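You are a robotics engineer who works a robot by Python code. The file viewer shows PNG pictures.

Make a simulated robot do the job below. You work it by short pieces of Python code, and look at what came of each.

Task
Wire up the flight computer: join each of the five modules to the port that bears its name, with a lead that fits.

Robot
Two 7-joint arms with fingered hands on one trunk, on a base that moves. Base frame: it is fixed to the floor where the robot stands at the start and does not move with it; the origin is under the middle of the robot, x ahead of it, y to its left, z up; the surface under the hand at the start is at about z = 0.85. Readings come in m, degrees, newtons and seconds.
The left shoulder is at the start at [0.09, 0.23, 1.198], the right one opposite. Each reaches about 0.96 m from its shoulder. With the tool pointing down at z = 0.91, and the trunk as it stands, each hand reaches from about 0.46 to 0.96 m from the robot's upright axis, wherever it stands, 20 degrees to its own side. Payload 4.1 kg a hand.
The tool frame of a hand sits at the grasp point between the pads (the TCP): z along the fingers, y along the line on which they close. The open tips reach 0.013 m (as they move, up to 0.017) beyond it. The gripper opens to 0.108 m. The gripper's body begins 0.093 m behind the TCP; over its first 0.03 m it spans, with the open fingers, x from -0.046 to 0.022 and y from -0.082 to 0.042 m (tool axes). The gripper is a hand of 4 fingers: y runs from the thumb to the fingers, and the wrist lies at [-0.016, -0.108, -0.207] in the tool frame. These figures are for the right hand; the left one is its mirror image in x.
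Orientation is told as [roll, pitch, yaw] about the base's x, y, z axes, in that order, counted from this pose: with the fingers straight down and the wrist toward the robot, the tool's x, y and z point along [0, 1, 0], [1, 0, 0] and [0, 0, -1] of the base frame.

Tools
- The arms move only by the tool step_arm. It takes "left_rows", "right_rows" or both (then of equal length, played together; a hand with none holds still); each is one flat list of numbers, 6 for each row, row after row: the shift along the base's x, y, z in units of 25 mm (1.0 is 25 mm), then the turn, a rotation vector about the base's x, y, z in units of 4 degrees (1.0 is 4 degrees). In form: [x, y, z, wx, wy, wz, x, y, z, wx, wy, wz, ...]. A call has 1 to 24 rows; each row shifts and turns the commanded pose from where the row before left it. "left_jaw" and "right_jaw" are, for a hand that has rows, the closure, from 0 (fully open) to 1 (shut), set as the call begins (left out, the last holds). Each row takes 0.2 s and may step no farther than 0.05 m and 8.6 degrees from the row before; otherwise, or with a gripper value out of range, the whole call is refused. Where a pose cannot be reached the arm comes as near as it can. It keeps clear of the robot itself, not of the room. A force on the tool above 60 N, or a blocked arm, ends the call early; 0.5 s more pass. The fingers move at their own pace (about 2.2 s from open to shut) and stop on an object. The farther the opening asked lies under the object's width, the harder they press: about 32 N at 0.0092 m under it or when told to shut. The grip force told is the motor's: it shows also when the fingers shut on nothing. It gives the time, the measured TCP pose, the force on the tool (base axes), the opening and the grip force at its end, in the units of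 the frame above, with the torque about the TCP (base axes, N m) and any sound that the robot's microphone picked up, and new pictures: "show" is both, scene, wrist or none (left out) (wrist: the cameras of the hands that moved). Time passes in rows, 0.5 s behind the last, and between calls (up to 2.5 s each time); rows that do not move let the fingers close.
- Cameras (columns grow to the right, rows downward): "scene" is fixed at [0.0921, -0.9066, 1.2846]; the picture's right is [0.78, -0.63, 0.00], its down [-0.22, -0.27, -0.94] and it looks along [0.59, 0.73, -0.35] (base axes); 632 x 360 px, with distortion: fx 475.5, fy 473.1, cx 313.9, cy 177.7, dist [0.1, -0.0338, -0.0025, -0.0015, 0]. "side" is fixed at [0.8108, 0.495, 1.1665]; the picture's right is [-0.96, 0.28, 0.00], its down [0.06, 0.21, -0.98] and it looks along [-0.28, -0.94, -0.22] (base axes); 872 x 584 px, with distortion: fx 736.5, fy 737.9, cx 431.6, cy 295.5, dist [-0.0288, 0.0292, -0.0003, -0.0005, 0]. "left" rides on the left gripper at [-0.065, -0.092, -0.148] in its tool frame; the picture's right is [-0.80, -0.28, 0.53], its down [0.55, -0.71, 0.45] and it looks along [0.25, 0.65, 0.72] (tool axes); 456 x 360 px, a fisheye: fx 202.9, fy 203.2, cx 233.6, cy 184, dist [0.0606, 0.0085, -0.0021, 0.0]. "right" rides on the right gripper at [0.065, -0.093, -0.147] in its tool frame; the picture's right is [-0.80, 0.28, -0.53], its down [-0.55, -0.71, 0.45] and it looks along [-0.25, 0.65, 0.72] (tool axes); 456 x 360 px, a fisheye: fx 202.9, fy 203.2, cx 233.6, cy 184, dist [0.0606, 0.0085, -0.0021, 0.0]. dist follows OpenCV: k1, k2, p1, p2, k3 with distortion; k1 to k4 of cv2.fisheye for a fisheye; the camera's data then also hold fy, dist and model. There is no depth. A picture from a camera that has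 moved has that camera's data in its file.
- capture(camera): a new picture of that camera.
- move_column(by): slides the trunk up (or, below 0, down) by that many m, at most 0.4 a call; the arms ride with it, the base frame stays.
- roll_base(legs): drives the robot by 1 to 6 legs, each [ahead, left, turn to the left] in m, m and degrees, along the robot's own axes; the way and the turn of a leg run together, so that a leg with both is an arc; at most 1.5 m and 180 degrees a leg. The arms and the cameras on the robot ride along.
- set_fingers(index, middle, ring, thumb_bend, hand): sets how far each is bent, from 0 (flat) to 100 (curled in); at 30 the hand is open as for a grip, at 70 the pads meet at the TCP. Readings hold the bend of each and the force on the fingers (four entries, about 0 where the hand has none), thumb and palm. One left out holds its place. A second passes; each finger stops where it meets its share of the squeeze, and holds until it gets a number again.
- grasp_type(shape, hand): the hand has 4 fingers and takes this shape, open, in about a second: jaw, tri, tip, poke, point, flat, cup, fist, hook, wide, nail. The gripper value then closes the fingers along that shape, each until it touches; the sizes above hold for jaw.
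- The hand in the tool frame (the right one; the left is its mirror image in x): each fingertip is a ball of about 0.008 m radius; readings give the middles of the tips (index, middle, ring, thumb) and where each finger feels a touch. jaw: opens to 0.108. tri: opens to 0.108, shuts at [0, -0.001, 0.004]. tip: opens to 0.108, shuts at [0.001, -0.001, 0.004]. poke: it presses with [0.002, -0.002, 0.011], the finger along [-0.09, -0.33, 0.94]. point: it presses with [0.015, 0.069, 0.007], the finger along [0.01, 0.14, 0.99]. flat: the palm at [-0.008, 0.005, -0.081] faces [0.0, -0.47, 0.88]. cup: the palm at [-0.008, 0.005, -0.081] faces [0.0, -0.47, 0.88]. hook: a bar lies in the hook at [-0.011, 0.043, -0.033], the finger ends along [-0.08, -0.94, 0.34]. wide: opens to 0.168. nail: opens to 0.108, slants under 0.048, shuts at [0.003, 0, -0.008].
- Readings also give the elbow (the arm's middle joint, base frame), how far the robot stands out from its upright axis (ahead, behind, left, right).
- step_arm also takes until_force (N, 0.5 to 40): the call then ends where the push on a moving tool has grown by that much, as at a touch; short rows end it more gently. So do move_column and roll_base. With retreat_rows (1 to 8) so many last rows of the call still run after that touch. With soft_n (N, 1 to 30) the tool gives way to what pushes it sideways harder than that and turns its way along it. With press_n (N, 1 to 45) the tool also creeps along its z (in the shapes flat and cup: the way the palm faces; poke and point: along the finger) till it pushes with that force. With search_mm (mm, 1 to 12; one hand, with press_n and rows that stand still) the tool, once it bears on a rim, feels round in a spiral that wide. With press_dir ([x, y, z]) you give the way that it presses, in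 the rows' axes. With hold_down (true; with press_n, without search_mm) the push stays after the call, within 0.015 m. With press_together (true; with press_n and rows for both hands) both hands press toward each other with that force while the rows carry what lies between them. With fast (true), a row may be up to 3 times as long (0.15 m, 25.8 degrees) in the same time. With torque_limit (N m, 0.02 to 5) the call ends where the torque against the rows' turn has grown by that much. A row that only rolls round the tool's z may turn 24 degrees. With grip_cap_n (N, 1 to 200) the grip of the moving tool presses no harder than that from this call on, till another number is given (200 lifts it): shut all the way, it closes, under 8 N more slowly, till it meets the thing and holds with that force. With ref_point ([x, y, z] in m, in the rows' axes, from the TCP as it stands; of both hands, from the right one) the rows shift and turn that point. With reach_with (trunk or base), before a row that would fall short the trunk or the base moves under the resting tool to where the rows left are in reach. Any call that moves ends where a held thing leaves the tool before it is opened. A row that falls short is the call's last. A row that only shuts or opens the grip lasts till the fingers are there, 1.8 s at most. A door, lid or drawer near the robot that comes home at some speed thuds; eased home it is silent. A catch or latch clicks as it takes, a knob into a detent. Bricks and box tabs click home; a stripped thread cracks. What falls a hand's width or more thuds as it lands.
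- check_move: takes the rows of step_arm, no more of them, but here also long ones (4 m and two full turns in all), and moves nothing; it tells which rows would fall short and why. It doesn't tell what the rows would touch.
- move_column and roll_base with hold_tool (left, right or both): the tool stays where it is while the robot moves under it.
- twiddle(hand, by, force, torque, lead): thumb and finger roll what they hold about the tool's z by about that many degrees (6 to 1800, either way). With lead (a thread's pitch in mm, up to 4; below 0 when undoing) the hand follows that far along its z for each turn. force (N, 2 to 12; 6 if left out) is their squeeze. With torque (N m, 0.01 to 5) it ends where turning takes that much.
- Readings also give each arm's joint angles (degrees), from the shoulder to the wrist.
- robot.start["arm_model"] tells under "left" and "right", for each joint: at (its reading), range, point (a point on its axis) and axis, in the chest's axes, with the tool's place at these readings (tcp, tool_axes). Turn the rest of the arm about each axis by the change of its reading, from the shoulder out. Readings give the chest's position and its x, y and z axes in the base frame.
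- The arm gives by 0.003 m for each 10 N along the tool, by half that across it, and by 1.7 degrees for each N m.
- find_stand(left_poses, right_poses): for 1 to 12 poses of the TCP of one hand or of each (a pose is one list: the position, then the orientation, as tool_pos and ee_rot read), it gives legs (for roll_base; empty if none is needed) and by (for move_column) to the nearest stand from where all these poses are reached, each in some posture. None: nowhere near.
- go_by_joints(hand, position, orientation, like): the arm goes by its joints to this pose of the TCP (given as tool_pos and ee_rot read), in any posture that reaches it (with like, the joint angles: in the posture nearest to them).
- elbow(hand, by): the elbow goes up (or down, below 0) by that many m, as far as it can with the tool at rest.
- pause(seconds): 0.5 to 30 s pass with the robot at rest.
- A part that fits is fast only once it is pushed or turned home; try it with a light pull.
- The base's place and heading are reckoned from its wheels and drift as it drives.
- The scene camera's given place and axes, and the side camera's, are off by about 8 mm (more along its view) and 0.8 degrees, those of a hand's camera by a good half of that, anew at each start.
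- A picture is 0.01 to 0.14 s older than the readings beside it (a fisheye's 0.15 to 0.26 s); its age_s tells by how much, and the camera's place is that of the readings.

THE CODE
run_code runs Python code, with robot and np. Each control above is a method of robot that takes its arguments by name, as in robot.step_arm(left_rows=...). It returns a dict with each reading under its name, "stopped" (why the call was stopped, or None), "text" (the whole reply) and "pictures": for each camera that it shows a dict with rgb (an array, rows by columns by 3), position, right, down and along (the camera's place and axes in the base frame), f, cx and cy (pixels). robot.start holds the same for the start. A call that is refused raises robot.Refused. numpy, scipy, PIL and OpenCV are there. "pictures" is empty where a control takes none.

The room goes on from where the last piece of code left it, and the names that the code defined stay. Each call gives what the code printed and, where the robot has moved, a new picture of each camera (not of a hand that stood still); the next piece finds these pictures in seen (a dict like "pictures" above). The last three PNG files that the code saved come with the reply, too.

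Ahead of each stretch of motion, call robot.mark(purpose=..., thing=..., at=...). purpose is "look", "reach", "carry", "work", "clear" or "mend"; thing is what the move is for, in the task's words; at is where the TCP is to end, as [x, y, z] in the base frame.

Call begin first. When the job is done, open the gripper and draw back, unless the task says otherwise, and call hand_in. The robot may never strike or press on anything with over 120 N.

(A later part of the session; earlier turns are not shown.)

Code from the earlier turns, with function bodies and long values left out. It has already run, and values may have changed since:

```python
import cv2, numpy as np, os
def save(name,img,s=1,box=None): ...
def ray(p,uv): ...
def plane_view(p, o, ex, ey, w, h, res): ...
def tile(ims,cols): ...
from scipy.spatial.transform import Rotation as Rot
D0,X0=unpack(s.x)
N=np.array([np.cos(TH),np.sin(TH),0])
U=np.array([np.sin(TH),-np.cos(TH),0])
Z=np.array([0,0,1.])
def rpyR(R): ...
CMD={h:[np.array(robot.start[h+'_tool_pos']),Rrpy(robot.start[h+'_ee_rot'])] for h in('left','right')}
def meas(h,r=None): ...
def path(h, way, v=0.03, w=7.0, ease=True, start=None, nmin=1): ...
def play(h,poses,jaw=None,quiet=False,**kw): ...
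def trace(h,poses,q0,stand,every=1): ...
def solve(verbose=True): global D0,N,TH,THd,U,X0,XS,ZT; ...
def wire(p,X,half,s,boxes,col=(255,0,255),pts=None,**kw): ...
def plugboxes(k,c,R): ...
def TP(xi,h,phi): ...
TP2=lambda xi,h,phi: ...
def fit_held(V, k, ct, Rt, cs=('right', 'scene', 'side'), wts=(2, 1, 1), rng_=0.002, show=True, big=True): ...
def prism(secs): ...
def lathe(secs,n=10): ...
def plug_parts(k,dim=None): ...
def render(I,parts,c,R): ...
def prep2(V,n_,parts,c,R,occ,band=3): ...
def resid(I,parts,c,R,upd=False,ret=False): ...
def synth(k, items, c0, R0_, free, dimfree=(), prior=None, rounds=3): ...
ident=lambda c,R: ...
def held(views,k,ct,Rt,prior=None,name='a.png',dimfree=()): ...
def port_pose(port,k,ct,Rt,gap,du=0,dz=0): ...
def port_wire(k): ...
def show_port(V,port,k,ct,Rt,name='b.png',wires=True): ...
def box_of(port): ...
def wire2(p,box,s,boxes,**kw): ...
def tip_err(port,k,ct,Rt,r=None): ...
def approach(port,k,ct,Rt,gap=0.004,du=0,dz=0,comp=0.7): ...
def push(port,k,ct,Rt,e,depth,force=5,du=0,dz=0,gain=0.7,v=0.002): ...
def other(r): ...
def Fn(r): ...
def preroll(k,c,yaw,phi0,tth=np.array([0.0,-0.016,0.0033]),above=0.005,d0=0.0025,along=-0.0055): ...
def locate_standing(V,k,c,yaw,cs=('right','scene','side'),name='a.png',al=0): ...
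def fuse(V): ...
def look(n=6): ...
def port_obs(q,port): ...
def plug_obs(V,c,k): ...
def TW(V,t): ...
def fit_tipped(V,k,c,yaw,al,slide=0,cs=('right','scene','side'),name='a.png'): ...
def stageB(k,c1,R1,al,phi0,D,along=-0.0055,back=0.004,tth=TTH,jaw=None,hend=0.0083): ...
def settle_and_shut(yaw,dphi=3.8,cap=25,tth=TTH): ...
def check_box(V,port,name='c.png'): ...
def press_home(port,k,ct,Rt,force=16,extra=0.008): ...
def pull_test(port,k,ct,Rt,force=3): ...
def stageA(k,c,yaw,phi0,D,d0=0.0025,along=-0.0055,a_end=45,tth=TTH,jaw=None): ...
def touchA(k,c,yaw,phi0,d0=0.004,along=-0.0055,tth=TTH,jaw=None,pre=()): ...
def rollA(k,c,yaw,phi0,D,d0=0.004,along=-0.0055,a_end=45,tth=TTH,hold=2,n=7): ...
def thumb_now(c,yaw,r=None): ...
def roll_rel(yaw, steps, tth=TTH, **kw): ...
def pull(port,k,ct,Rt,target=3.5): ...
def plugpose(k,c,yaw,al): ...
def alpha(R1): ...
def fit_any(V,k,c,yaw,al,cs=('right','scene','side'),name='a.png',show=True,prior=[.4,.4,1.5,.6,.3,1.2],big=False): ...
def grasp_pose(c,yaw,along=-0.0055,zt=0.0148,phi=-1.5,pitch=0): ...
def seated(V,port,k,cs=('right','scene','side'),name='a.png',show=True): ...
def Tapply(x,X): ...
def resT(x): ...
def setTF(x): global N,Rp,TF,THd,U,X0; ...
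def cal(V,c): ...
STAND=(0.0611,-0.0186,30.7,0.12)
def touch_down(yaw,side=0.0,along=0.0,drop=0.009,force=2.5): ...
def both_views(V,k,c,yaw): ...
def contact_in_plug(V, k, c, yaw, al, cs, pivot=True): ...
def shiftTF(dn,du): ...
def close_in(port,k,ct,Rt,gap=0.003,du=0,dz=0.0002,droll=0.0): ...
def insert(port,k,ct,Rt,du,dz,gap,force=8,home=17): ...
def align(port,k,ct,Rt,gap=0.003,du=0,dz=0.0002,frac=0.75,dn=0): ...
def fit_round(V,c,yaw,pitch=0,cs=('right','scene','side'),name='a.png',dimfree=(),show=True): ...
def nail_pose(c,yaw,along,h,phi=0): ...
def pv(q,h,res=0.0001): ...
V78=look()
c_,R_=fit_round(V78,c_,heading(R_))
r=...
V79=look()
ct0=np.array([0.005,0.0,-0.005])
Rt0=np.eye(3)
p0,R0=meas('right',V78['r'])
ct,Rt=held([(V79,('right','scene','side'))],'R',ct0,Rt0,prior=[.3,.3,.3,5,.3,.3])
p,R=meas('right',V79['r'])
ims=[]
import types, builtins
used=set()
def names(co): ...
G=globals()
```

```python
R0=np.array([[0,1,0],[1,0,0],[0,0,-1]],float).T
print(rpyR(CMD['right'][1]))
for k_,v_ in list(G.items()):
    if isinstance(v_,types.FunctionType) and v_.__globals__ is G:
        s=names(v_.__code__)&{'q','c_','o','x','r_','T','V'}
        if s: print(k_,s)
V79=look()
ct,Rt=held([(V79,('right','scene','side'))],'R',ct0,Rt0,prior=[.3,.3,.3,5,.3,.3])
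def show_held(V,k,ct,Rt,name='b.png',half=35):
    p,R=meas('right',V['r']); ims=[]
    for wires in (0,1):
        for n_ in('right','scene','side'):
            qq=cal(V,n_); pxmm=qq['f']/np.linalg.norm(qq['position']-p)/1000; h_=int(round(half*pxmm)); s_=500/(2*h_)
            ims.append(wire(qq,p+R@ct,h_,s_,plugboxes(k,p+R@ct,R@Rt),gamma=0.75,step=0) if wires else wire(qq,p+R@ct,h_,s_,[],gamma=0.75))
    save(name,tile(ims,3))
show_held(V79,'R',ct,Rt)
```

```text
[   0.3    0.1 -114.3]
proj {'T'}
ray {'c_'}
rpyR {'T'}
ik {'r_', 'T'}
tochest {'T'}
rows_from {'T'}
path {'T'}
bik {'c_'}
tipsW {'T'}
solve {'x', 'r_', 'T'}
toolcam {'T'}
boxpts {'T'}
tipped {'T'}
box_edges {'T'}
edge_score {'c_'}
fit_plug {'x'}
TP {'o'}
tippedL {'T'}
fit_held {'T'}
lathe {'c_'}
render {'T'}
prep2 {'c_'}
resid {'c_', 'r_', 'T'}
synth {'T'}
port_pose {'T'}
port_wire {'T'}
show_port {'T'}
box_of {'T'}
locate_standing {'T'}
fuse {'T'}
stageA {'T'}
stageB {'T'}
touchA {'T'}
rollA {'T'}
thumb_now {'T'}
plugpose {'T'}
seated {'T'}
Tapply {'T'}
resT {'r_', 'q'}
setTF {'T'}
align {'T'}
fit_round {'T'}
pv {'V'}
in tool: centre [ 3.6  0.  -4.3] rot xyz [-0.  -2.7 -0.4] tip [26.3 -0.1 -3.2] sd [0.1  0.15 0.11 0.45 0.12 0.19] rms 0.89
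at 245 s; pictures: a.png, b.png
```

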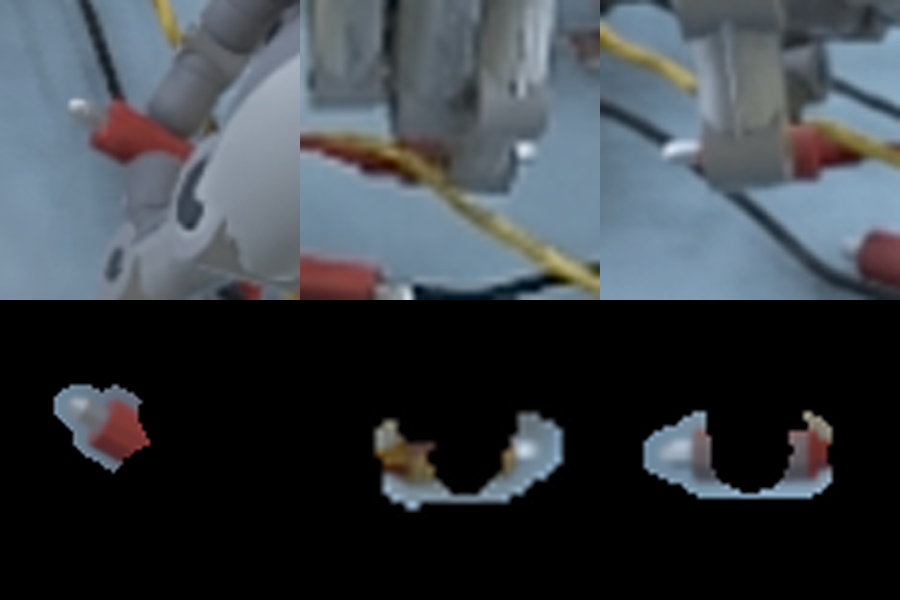

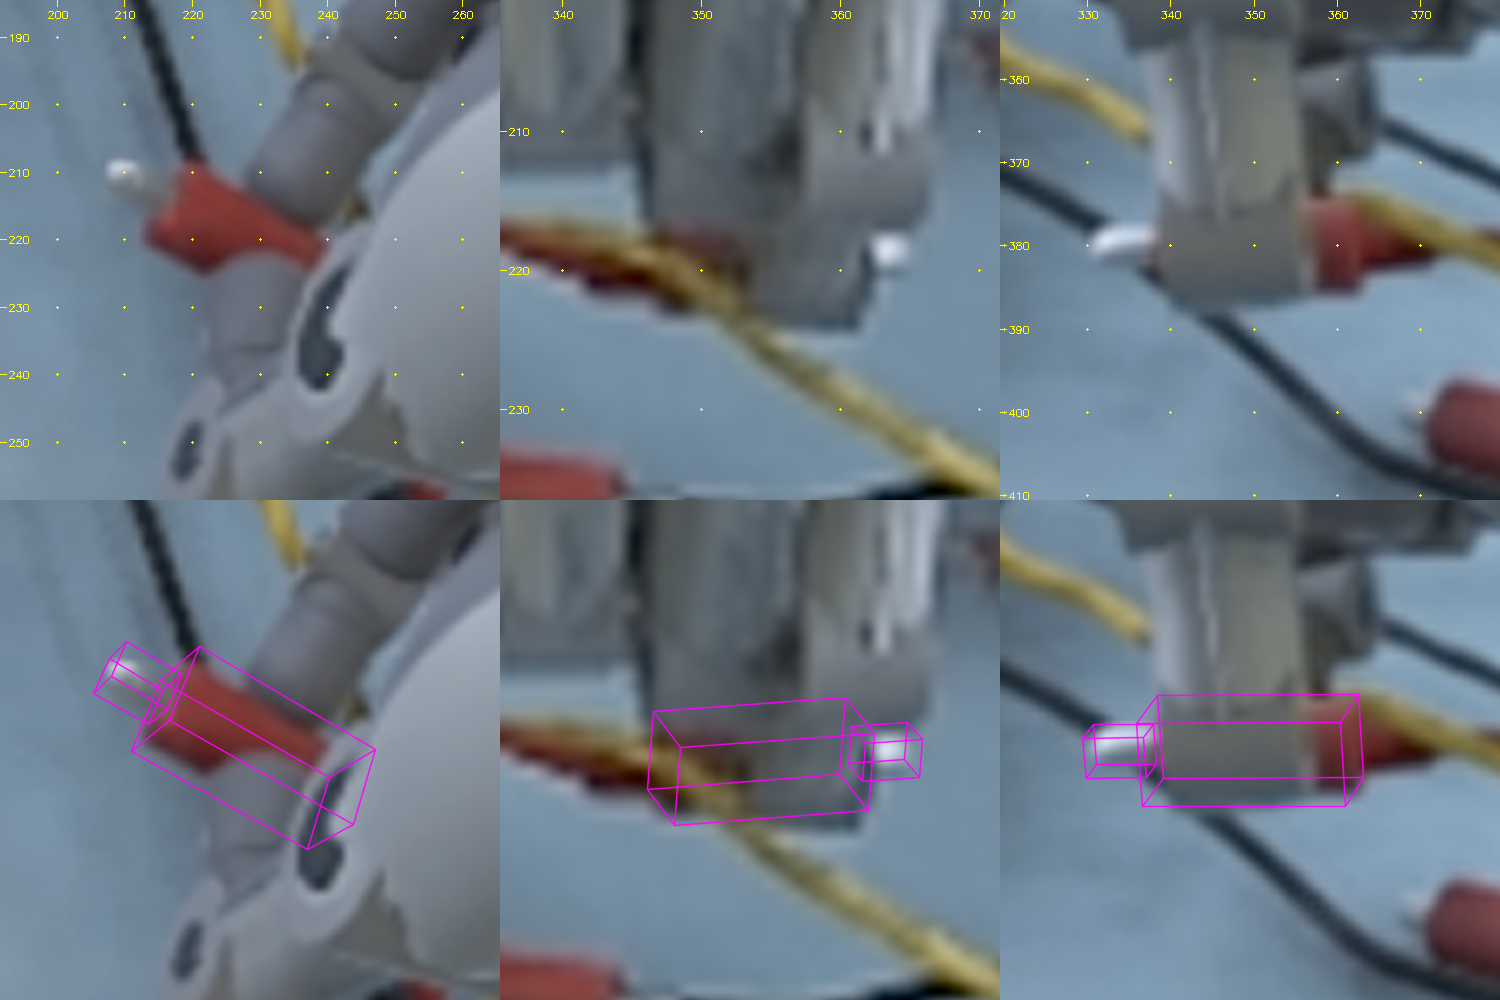

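```python
pm_,Rm_=meas('right',V79['r'])
def on_tool_plane(V,n_,uv,axis,val):
    pm_,Rm_=meas('right',V['r']); qq=cal(V,n_); o_=Rm_.T@(qq['position']-pm_); d_=Rm_.T@ray(qq,uv); return np.round((o_+d_*(val-o_[axis])/d_[axis])*1000,1)
for y_ in (0.026,0.034,0.042): print('knuckle',on_tool_plane(V79,'scene',(366.2,213),1,y_),on_tool_plane(V79,'scene',(366.2,203),1,y_))
for y_ in (0.012,0.02,0.028): print('distal',on_tool_plane(V79,'scene',(361.8,222),1,y_))
for y_ in (-0.02,-0.03,-0.04): print('thumb',on_tool_plane(V79,'side',(338.3,378),1,y_),on_tool_plane(V79,'side',(337.2,360),1,y_))
print(box_of('mPOW'))
for x_ in (0.011,0.014,0.017,0.02): print('hand cam idx front edge',[on_tool_plane(V79,'right',uv,0,x_).tolist() for uv in ((228.5,209),(237,196),(243,186))])
pa,Ra=port_pose('mPOW','R',ct,Rt,0.03,dz=0.008); pb,Rb=port_pose('mPOW','R',ct,Rt,0.007,dz=0.001)
poses=path('right',[(pa,Ra),(pb,Rb)],v=0.022)
trace('right',poses,V79['r']['right_joint angles'],STAND,every=3)
```

```text
knuckle [ 17.8  26.  -27.9] [ 17.1  26.  -48.7]
knuckle [ 14.8  34.  -31.9] [ 14.1  34.  -52.5]
knuckle [ 11.7  42.  -35.9] [ 11.   42.  -56.2]
distal [14.9 12.  -2.7]
distal [11.9 20.  -6.9]
distal [  8.9  28.  -11.1]
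thumb [ 11.6 -20.  -13.7] [ 12.3 -20.  -34.6]
thumb [  9.  -30.  -17.1] [  9.7 -30.  -37.8]
thumb [  6.4 -40.  -20.6] [  7.1 -40.  -41. ]
[[ 0.8286 -0.1996  0.8506]
 [ 0.8286 -0.1996  0.9146]
 [ 0.7945 -0.2719  0.8506]
 [ 0.7945 -0.2719  0.9146]
 [ 0.8919 -0.2294  0.8506]
 [ 0.8919 -0.2294  0.9146]
 [ 0.8579 -0.3018  0.8506]
 [ 0.8579 -0.3018  0.9146]]
hand cam idx front edge [[11.0, 7.1, -10.5], [11.0, 18.1, -19.0], [11.0, 27.3, -24.4]]
hand cam idx front edge [[14.0, 1.4, -18.5], [14.0, 11.8, -26.5], [14.0, 20.5, -31.6]]
hand cam idx front edge [[17.0, -4.2, -26.4], [17.0, 5.6, -33.9], [17.0, 13.7, -38.8]]
hand cam idx front edge [[20.0, -9.8, -34.3], [20.0, -0.7, -41.4], [20.0, 7.0, -45.9]]
0 [ 0.67  -0.299  0.883] [   1.    0. -114.] [  47.   84.  -79.   93. -100.   91.  -13.] e0 m24 elbow [ 0.28 -0.61  1.29]
3 [ 0.716 -0.254  0.886] [   2.    0. -115.] [ 58.  77. -88.  83. -97.  92. -13.] e0 m23 elbow [ 0.33 -0.59  1.28]
6 [ 0.763 -0.213  0.888] [   3.    0. -116.] [ 65.  69. -94.  72. -93.  92. -16.] e0 m23 elbow [ 0.38 -0.55  1.28]
at 245 s; pictures: none, as the robot has not moved
```

```python
pa,Ra=port_pose('mPOW','R',ct,Rt,0.03,dz=0.008); pb,Rb=port_pose('mPOW','R',ct,Rt,0.007,dz=0.001)
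robot.mark(purpose='carry',thing='red power lead plug to the POWER module port',at=[round(float(x),4) for x in pb])
poses=path('right',[(pa,Ra),(pb,Rb)],v=0.02); poses.append(poses[-1])
r=play('right',poses)
V80=look()
ct,Rt=held([(V80,('right','scene','side'))],'R',ct,Rt,prior=[.3,.3,.3,5,.3,.3])
show_port(V80,'mPOW','R',ct,Rt); check_box(V80,'mPOW')
```

```text
t 247.7 stopped None | pos [0.7841, -0.2205, 0.8808] nu [ 0.8033 -0.1345  0.8808] rot [2.6, 0.0, -115.5] | err mm [ 2.5  1.1 -0.8]
   F [-0.2, 0.0, -0.6] T [-0.02, 0.01, 0.04] w 0.0059 grip 21.8 ff [19.3, 0.1, 0.0, 0.1, 18.9, 0.0] tips [[0.0027, 0.0101, -0.0082], [-0.0096, -0.002, -0.0624], [-0.0264, -0.0054, -0.0699], [0.0019, -0.0115, -0.0091]] q [49.3, 67.3, -64.7, 70.3, -109.6, 104.1, -20.2]
   extra {'right_touch': [[0.0011, 0.0061, -0.0042], None, None, [-0.0003, -0.0061, -0.0038]], "right joints allow a turn about the tool's z of": [200.0, -140.0]}
in tool: centre [ 2.8  0.7 -3.9] rot xyz [ 0.8 -6.2 -3.1] tip [25.4 -0.5 -1.4] sd [0.12 0.18 0.16 0.44 0.19 0.27] rms 0.81 
tip minus port (n,u,z) mm [-5.9 -1.9 -1.6] plug angles in port frame [ 0.6 -3.6 -2.8]
at 248 s; pictures: scene, right, side, a.png, b.png, c.png
```

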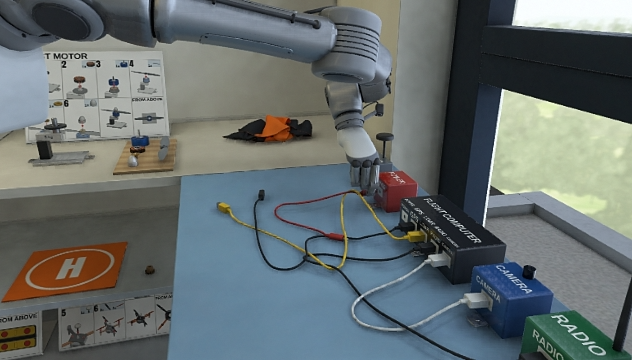

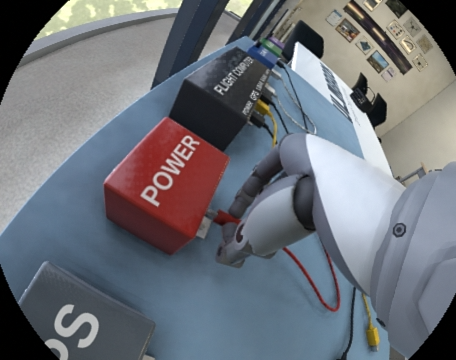

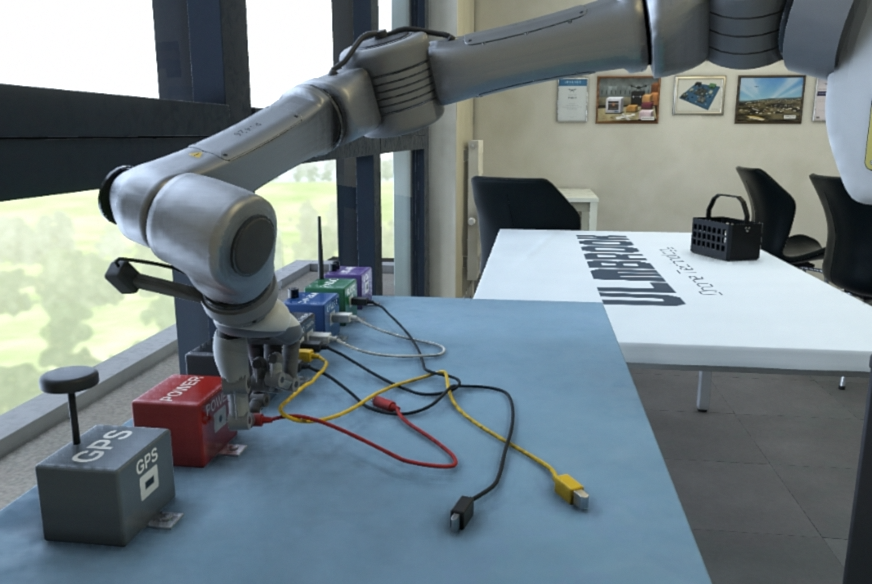

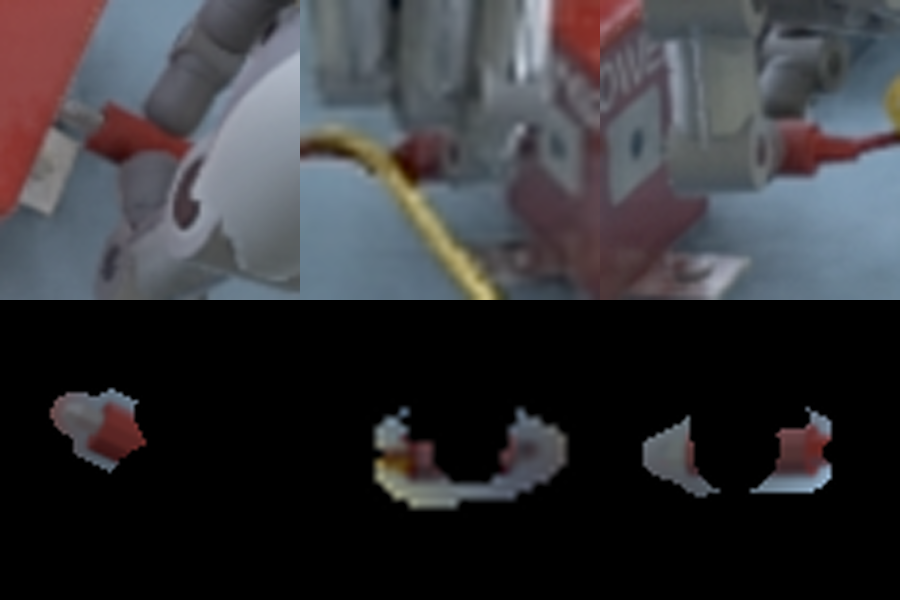

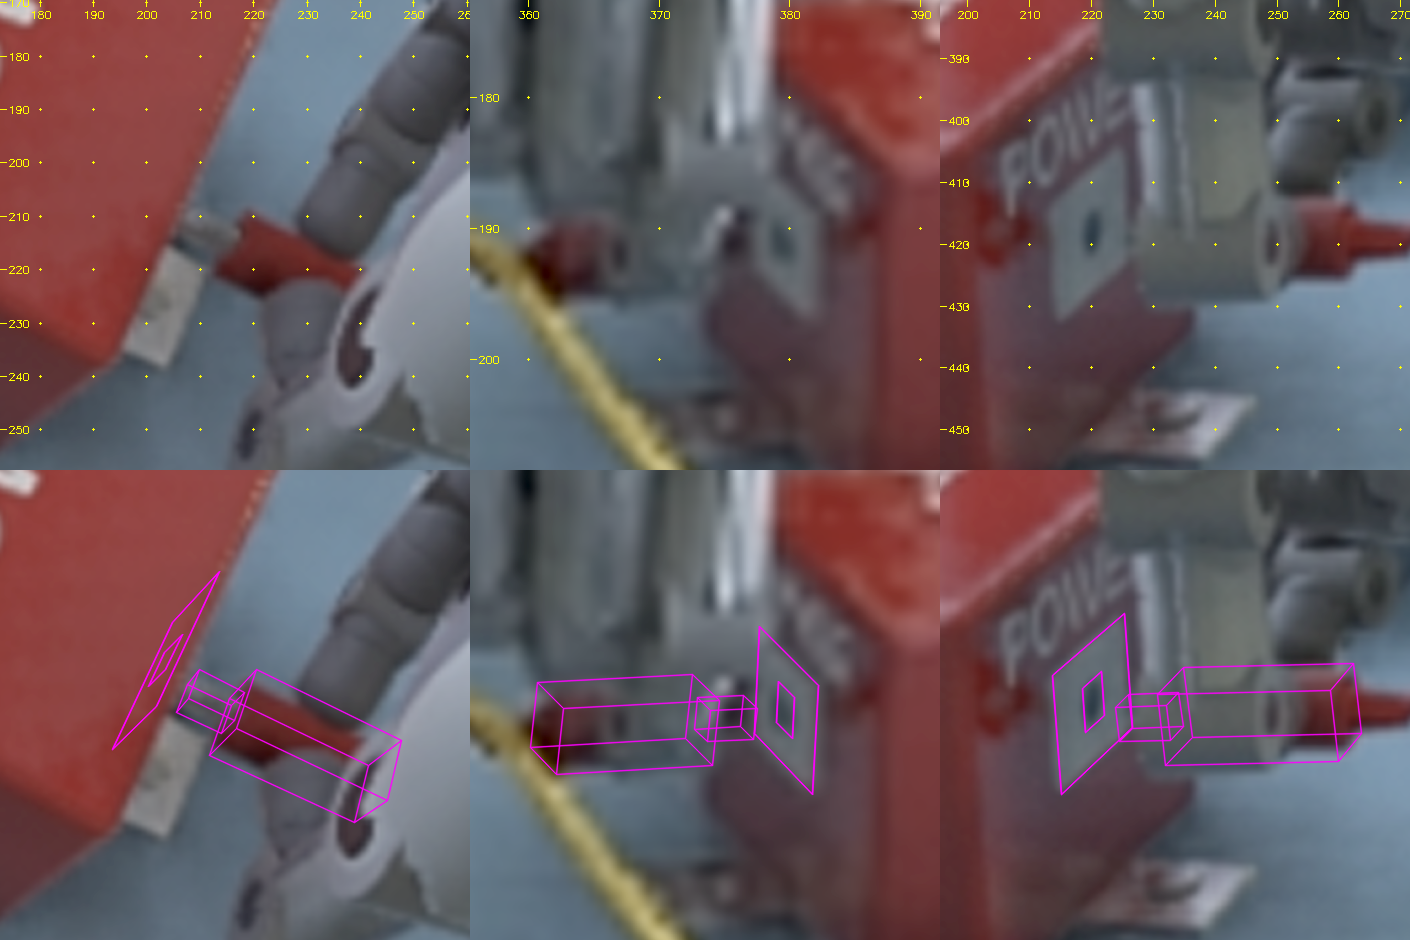

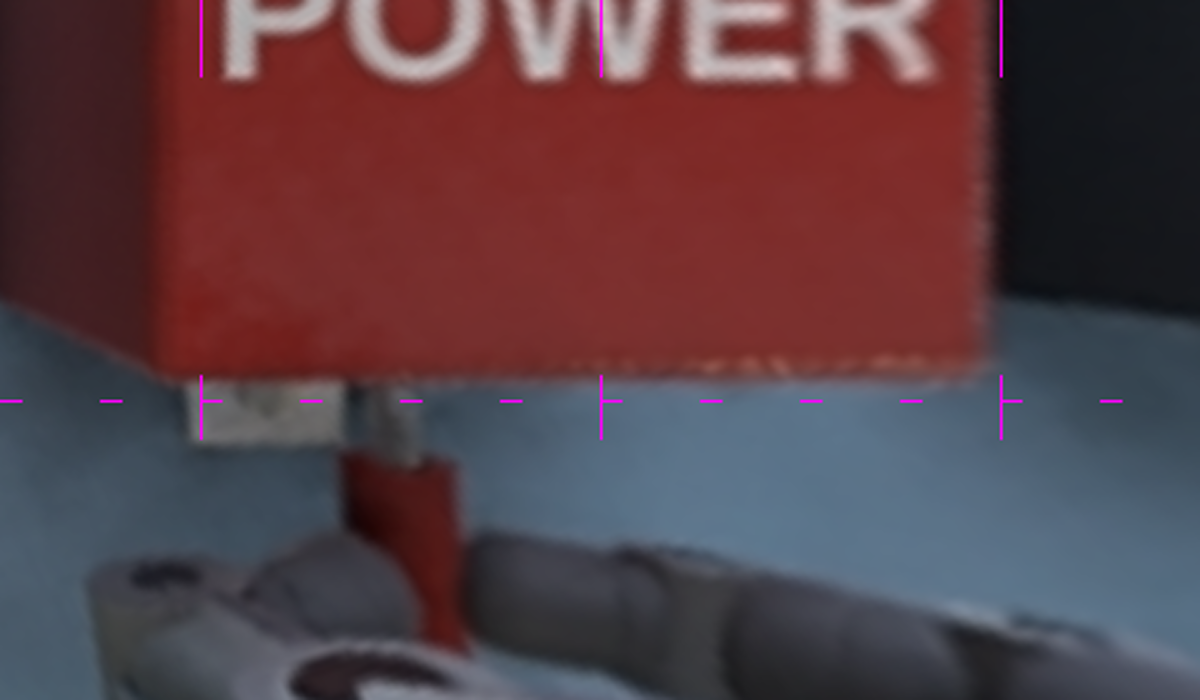

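```python
def rect_at(V,port,z,du0=-0.05,du1=0.05,dn0=-0.04,dn1=0.02,res_=0.0001,gamma=0.7):
    qq=cal(V,'right'); o_=X0[port]+N*dn1+U*du0; o_[2]=z
    im=plane_view(qq,o_,U,-N,du1-du0,dn1-dn0,res_).astype(float); im=np.clip(255*(im/255)**gamma,0,255).astype(np.uint8).copy()
    for u_ in np.arange(np.ceil(du0*200)/200,du1,0.005):
        x_=int(round((u_-du0)/res_)); cv2.line(im,(x_,0),(x_,14),(255,255,0),1); cv2.putText(im,'%d'%round(u_*1000),(x_-10,28),0,0.4,(255,255,0),1)
        for n_ in np.arange(np.ceil(dn0*200)/200,dn1,0.005):
            cv2.drawMarker(im,(x_,int(round((dn1-n_)/res_))),(255,0,255) if abs(u_)<1e-6 or abs(n_)<1e-6 else (255,255,0),0,5,1)
    return im
save('a.png',tile([rect_at(V80,'mPOW',ZT+0.002,-0.03,0.03),rect_at(V80,'mPOW',0.8834,-0.03,0.03),rect_at(V79,'mPOW',ZT+0.002,-0.03,0.03)],3))
ims=[]
for n_,h_ in(('right',16),('scene',11),('side',24)):
    qq=cal(V80,n_); ims.append(wire(qq,X0['mPOW']-N*0.012,h_,600/(2*h_),[],gamma=0.7))
save('b.png',tile(ims,3))
```

```text
at 248 s; pictures: a.png, b.png
```

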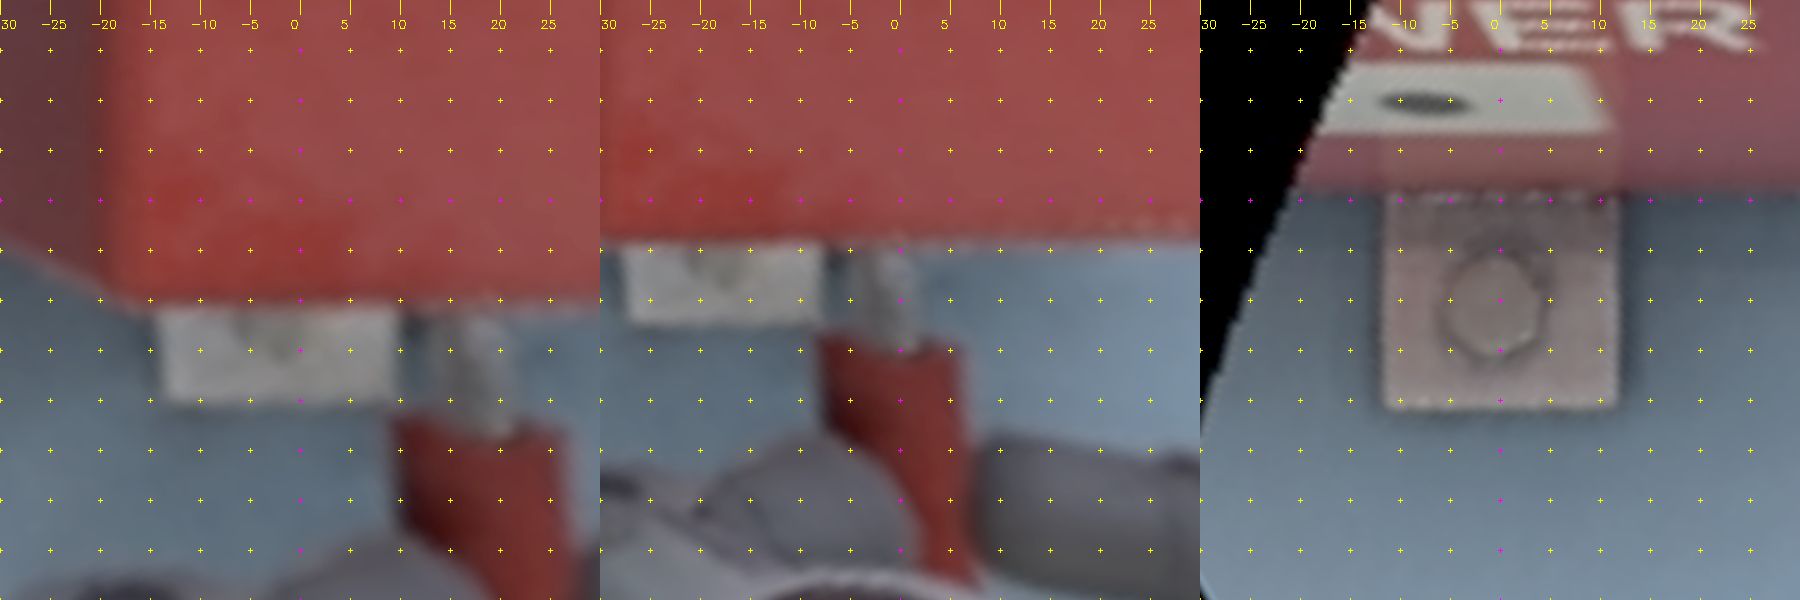

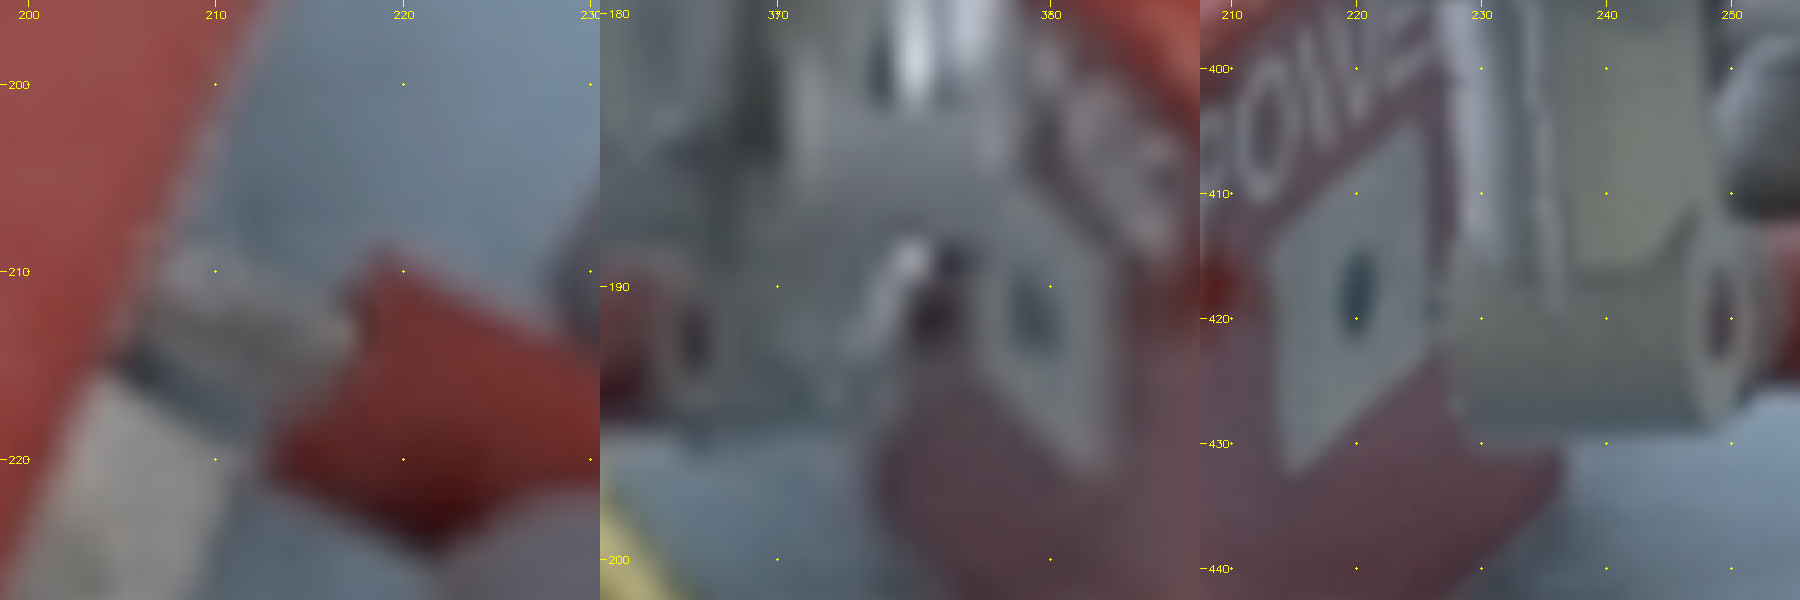

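```python
def tool_rect(V,n_,axis,val,r0,r1,res_=0.0001,gamma=0.7):
    pm_,Rm_=meas('right',V['r']); qq=cal(V,n_)
    # picture right = tool x, picture down = tool y (axis 2) or tool z (axis 1)
    j=1 if axis==2 else 2; o_=np.zeros(3); o_[axis]=val; o_[0]=r0[0]; o_[j]=r1[0]
    im=plane_view(qq,pm_+Rm_@o_,Rm_[:,0],Rm_[:,j],r0[1]-r0[0],r1[1]-r1[0],res_).astype(float); im=np.clip(255*(im/255)**gamma,0,255).astype(np.uint8).copy()
    for a_ in np.arange(np.ceil(r0[0]*200)/200,r0[1],0.005):
        x_=int(round((a_-r0[0])/res_)); cv2.putText(im,'%d'%round(a_*1000),(x_-8,12),0,0.4,(255,255,0),1)
        for b_ in np.arange(np.ceil(r1[0]*200)/200,r1[1],0.005):
            cv2.drawMarker(im,(x_,int(round((b_-r1[0])/res_))),(255,0,255) if abs(a_)<1e-6 or abs(b_)<1e-6 else (255,255,0),0,5,1)
    return im
ims=[]
for V_ in (V79,V80):
    ims+= [tool_rect(V_,'right',2,-0.004,(-0.028,0.032),(-0.018,0.018)),tool_rect(V_,'scene',1,0,(-0.028,0.032),(-0.022,0.014)),tool_rect(V_,'side',1,0,(-0.028,0.032),(-0.022,0.014))]
save('a.png',tile(ims,3))
```

```text
at 248 s; pictures: a.png
```

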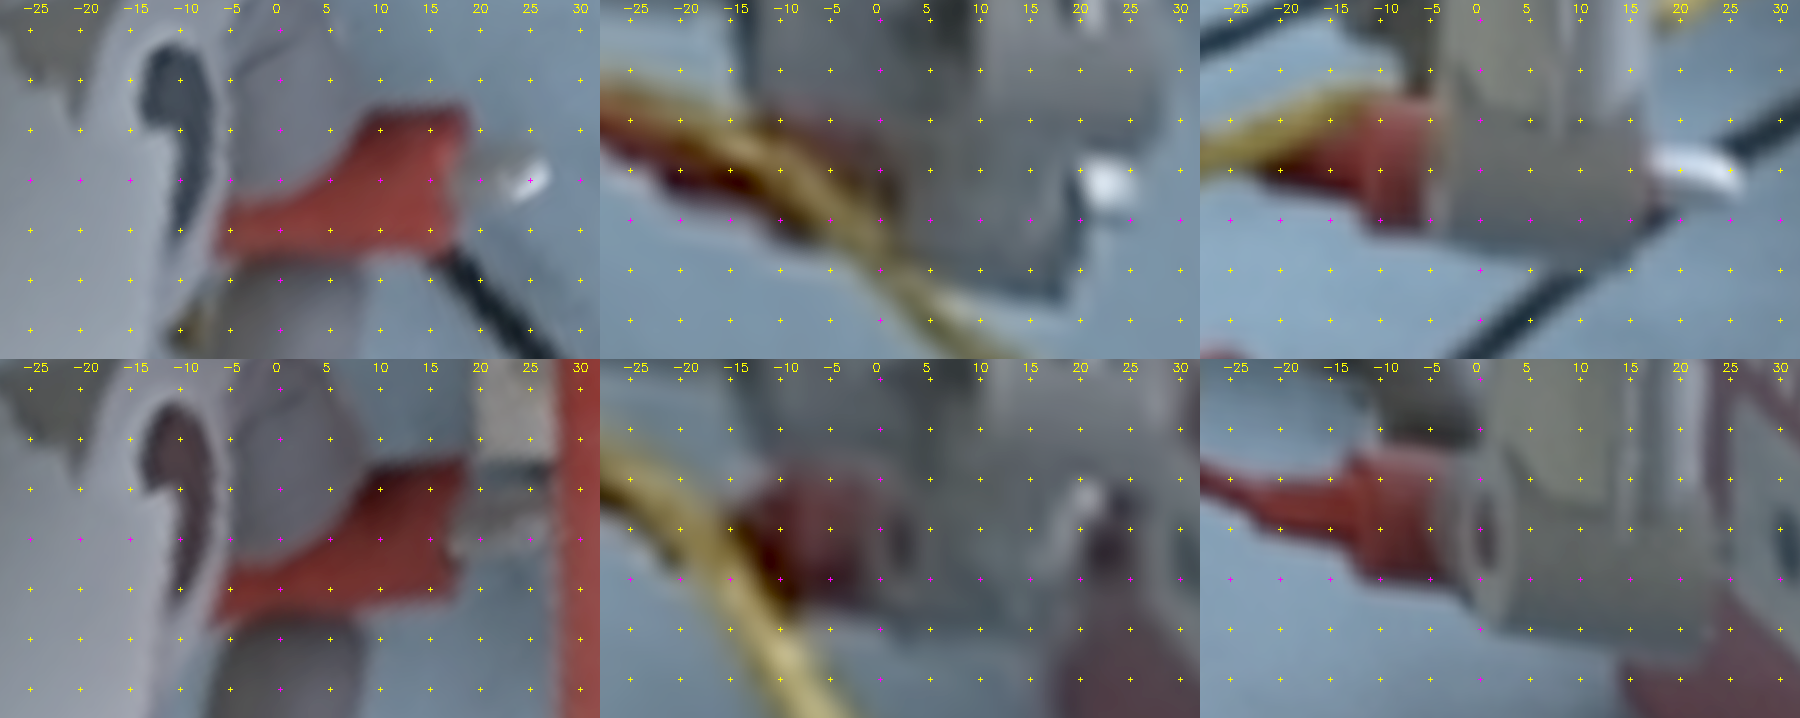

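```python
robot.mark(purpose='work',thing='red power lead plug into the POWER module port',at=[round(float(x),4) for x in port_pose('mPOW','R',ct,Rt,-0.0085,du=-0.002)[0]])
V81=align('mPOW','R',ct,Rt,du=-0.0021,dn=0.0005,frac=0.9)
ims=[tool_rect(V81,'right',2,-0.004,(-0.028,0.032),(-0.018,0.018)),tool_rect(V81,'scene',1,0,(-0.028,0.032),(-0.022,0.014)),tool_rect(V81,'side',1,0,(-0.028,0.032),(-0.022,0.014))]
ims=[tile(ims,3),tile([rect_at(V81,'mPOW',ZT+0.002,-0.03,0.03,-0.03,0.006),rect_at(V81,'mPOW',0.885,-0.03,0.03,-0.03,0.006),rect_at(V81,'mPOW',0.9146,-0.03,0.03,-0.03,0.006)],3)]
save('a.png',np.vstack(ims))
```

```text
fixed only, shift nuz [ 0.33  1.35 -0.52] [0.19 0.35 0.17] None
tip minus port (n,u,z) mm [-2.3 -0.5  1.2] plug angles in port frame [ 0.6 -0.5 -0.3]
at 249 s; pictures: scene, right, side, b.png, c.png, a.png
```

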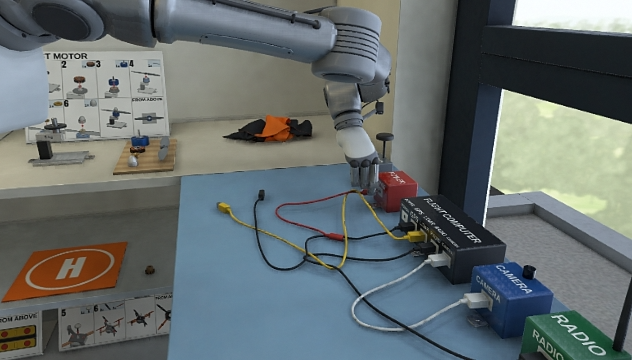

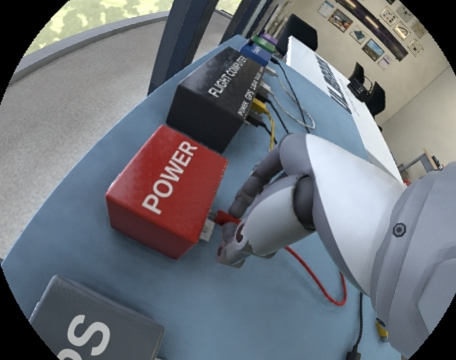

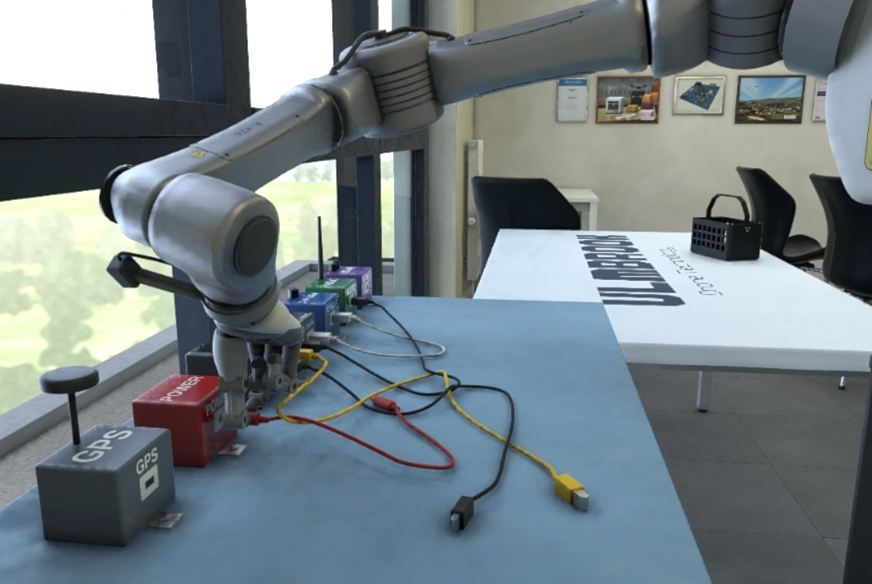

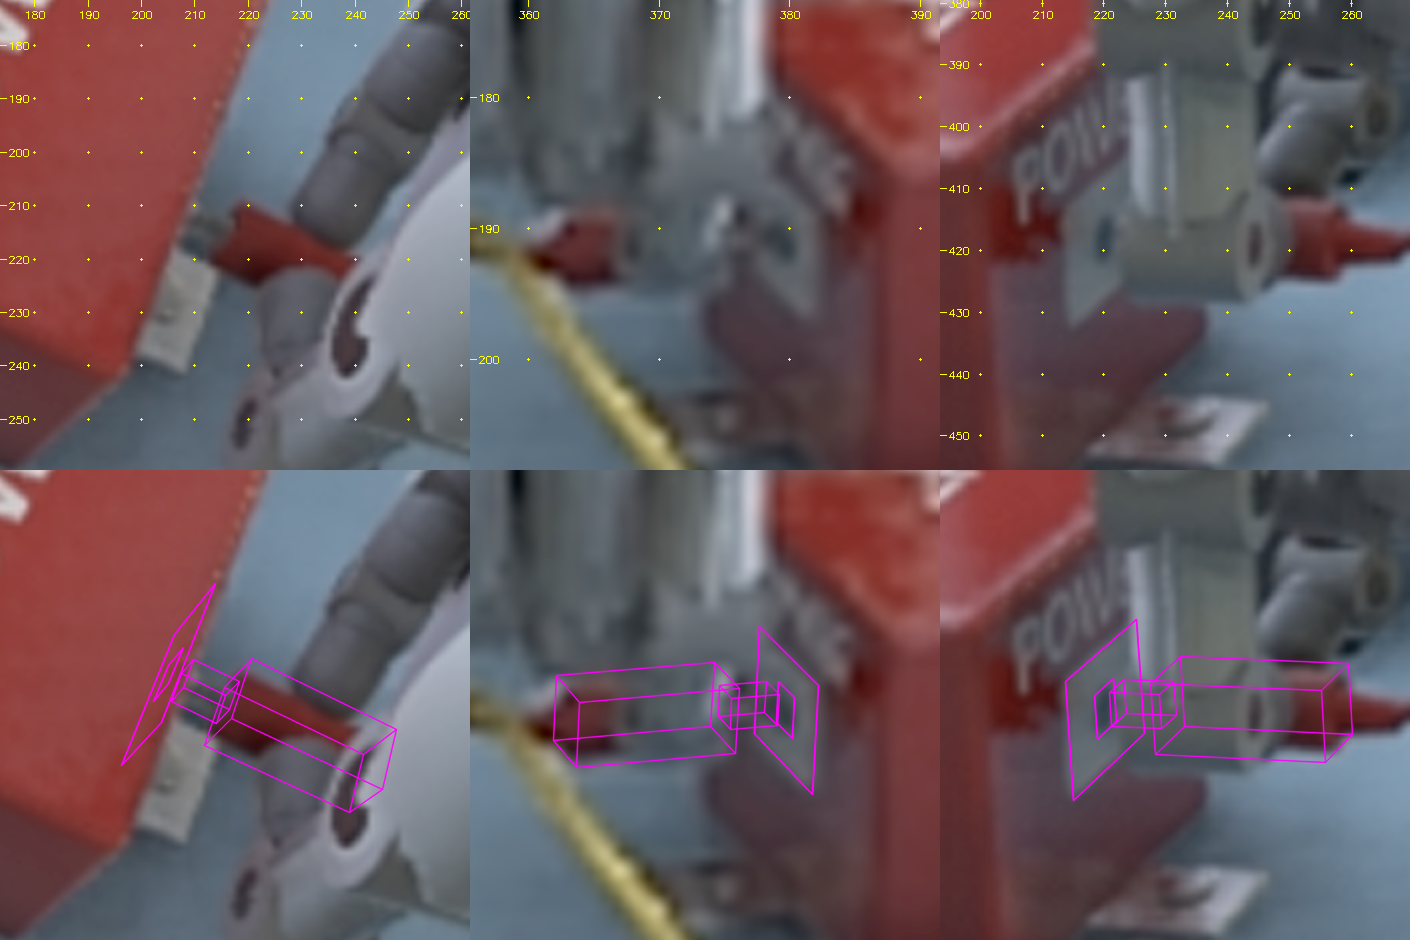

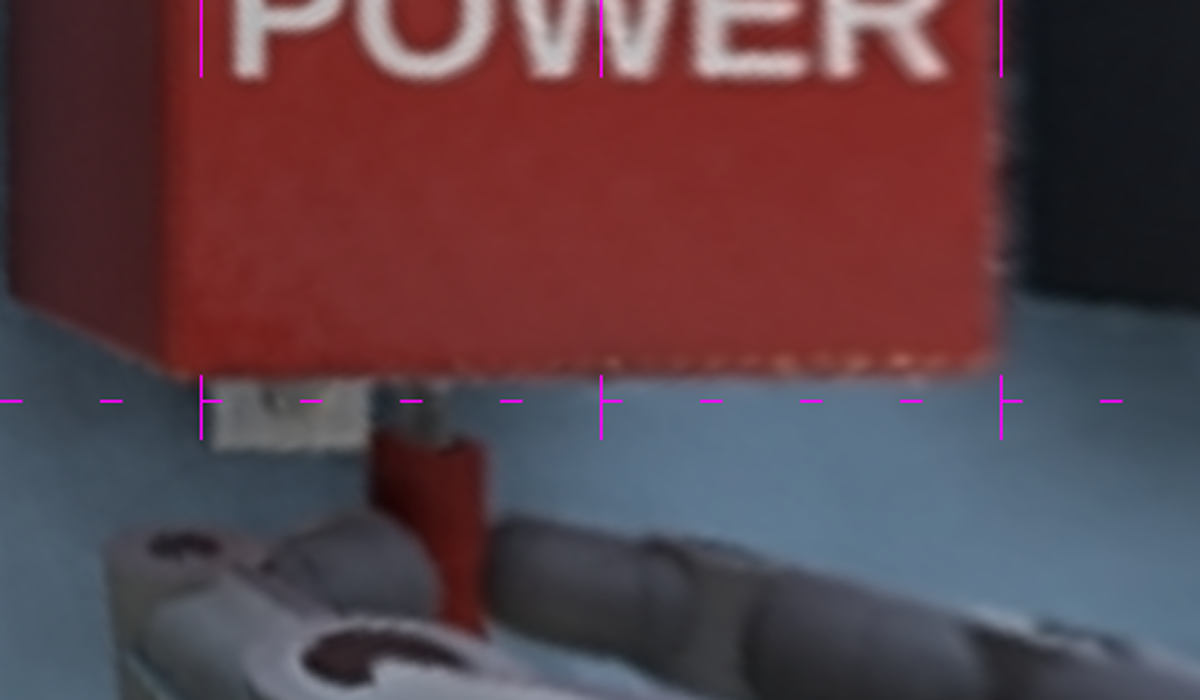

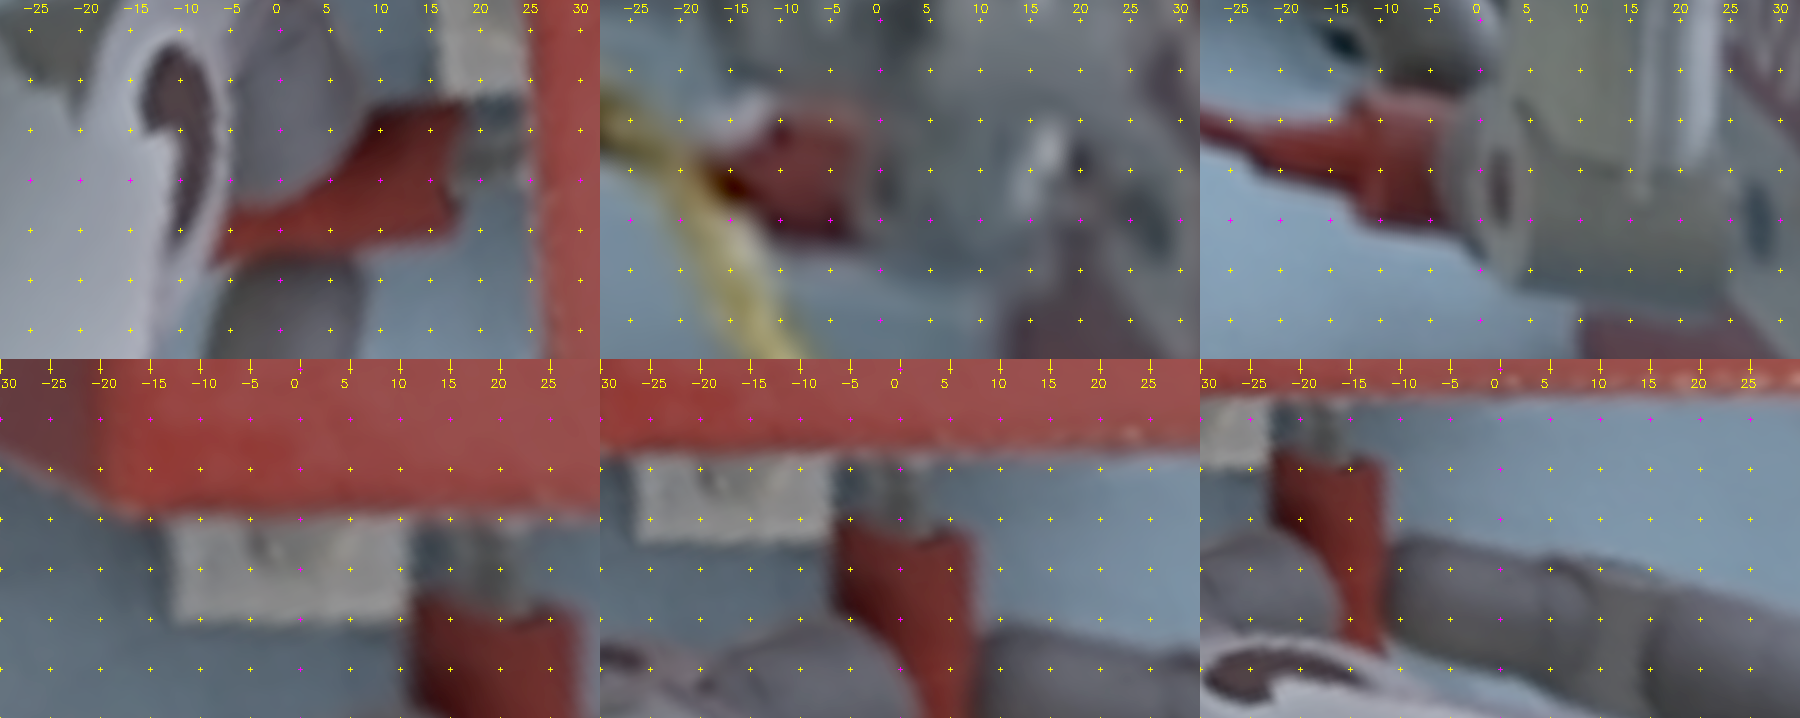

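```python
r=insert('mPOW','R',ct,Rt,-0.0008,-0.0007,0.003)
V82=look()
show_port(V82,'mPOW','R',ct,Rt)
ims=[tool_rect(V82,'right',2,-0.004,(-0.028,0.032),(-0.018,0.018)),tool_rect(V82,'scene',1,0,(-0.028,0.032),(-0.022,0.014)),tool_rect(V82,'side',1,0,(-0.028,0.032),(-0.022,0.014))]
save('a.png',tile(ims,3))
```

```text
push: tip-port [ 4.9 -1.5  1. ] F [1.  1.5 1.3] [5.7, 0.1, -118.0] ['stopped in row 9 (right hand):']
home: tip-port [12.1 -1.9  1.2] F [-16.1   3.8   0.8] [-0.01, -0.13, -0.02] [5.6, 0.1, -118.0] 0.0051 ['heard: snap']
tip minus port (n,u,z) mm [11.9 -1.9  0.6] plug angles in port frame [ 0.6 -0.6 -0.3]
at 253 s; pictures: scene, right, side, b.png, a.png
```

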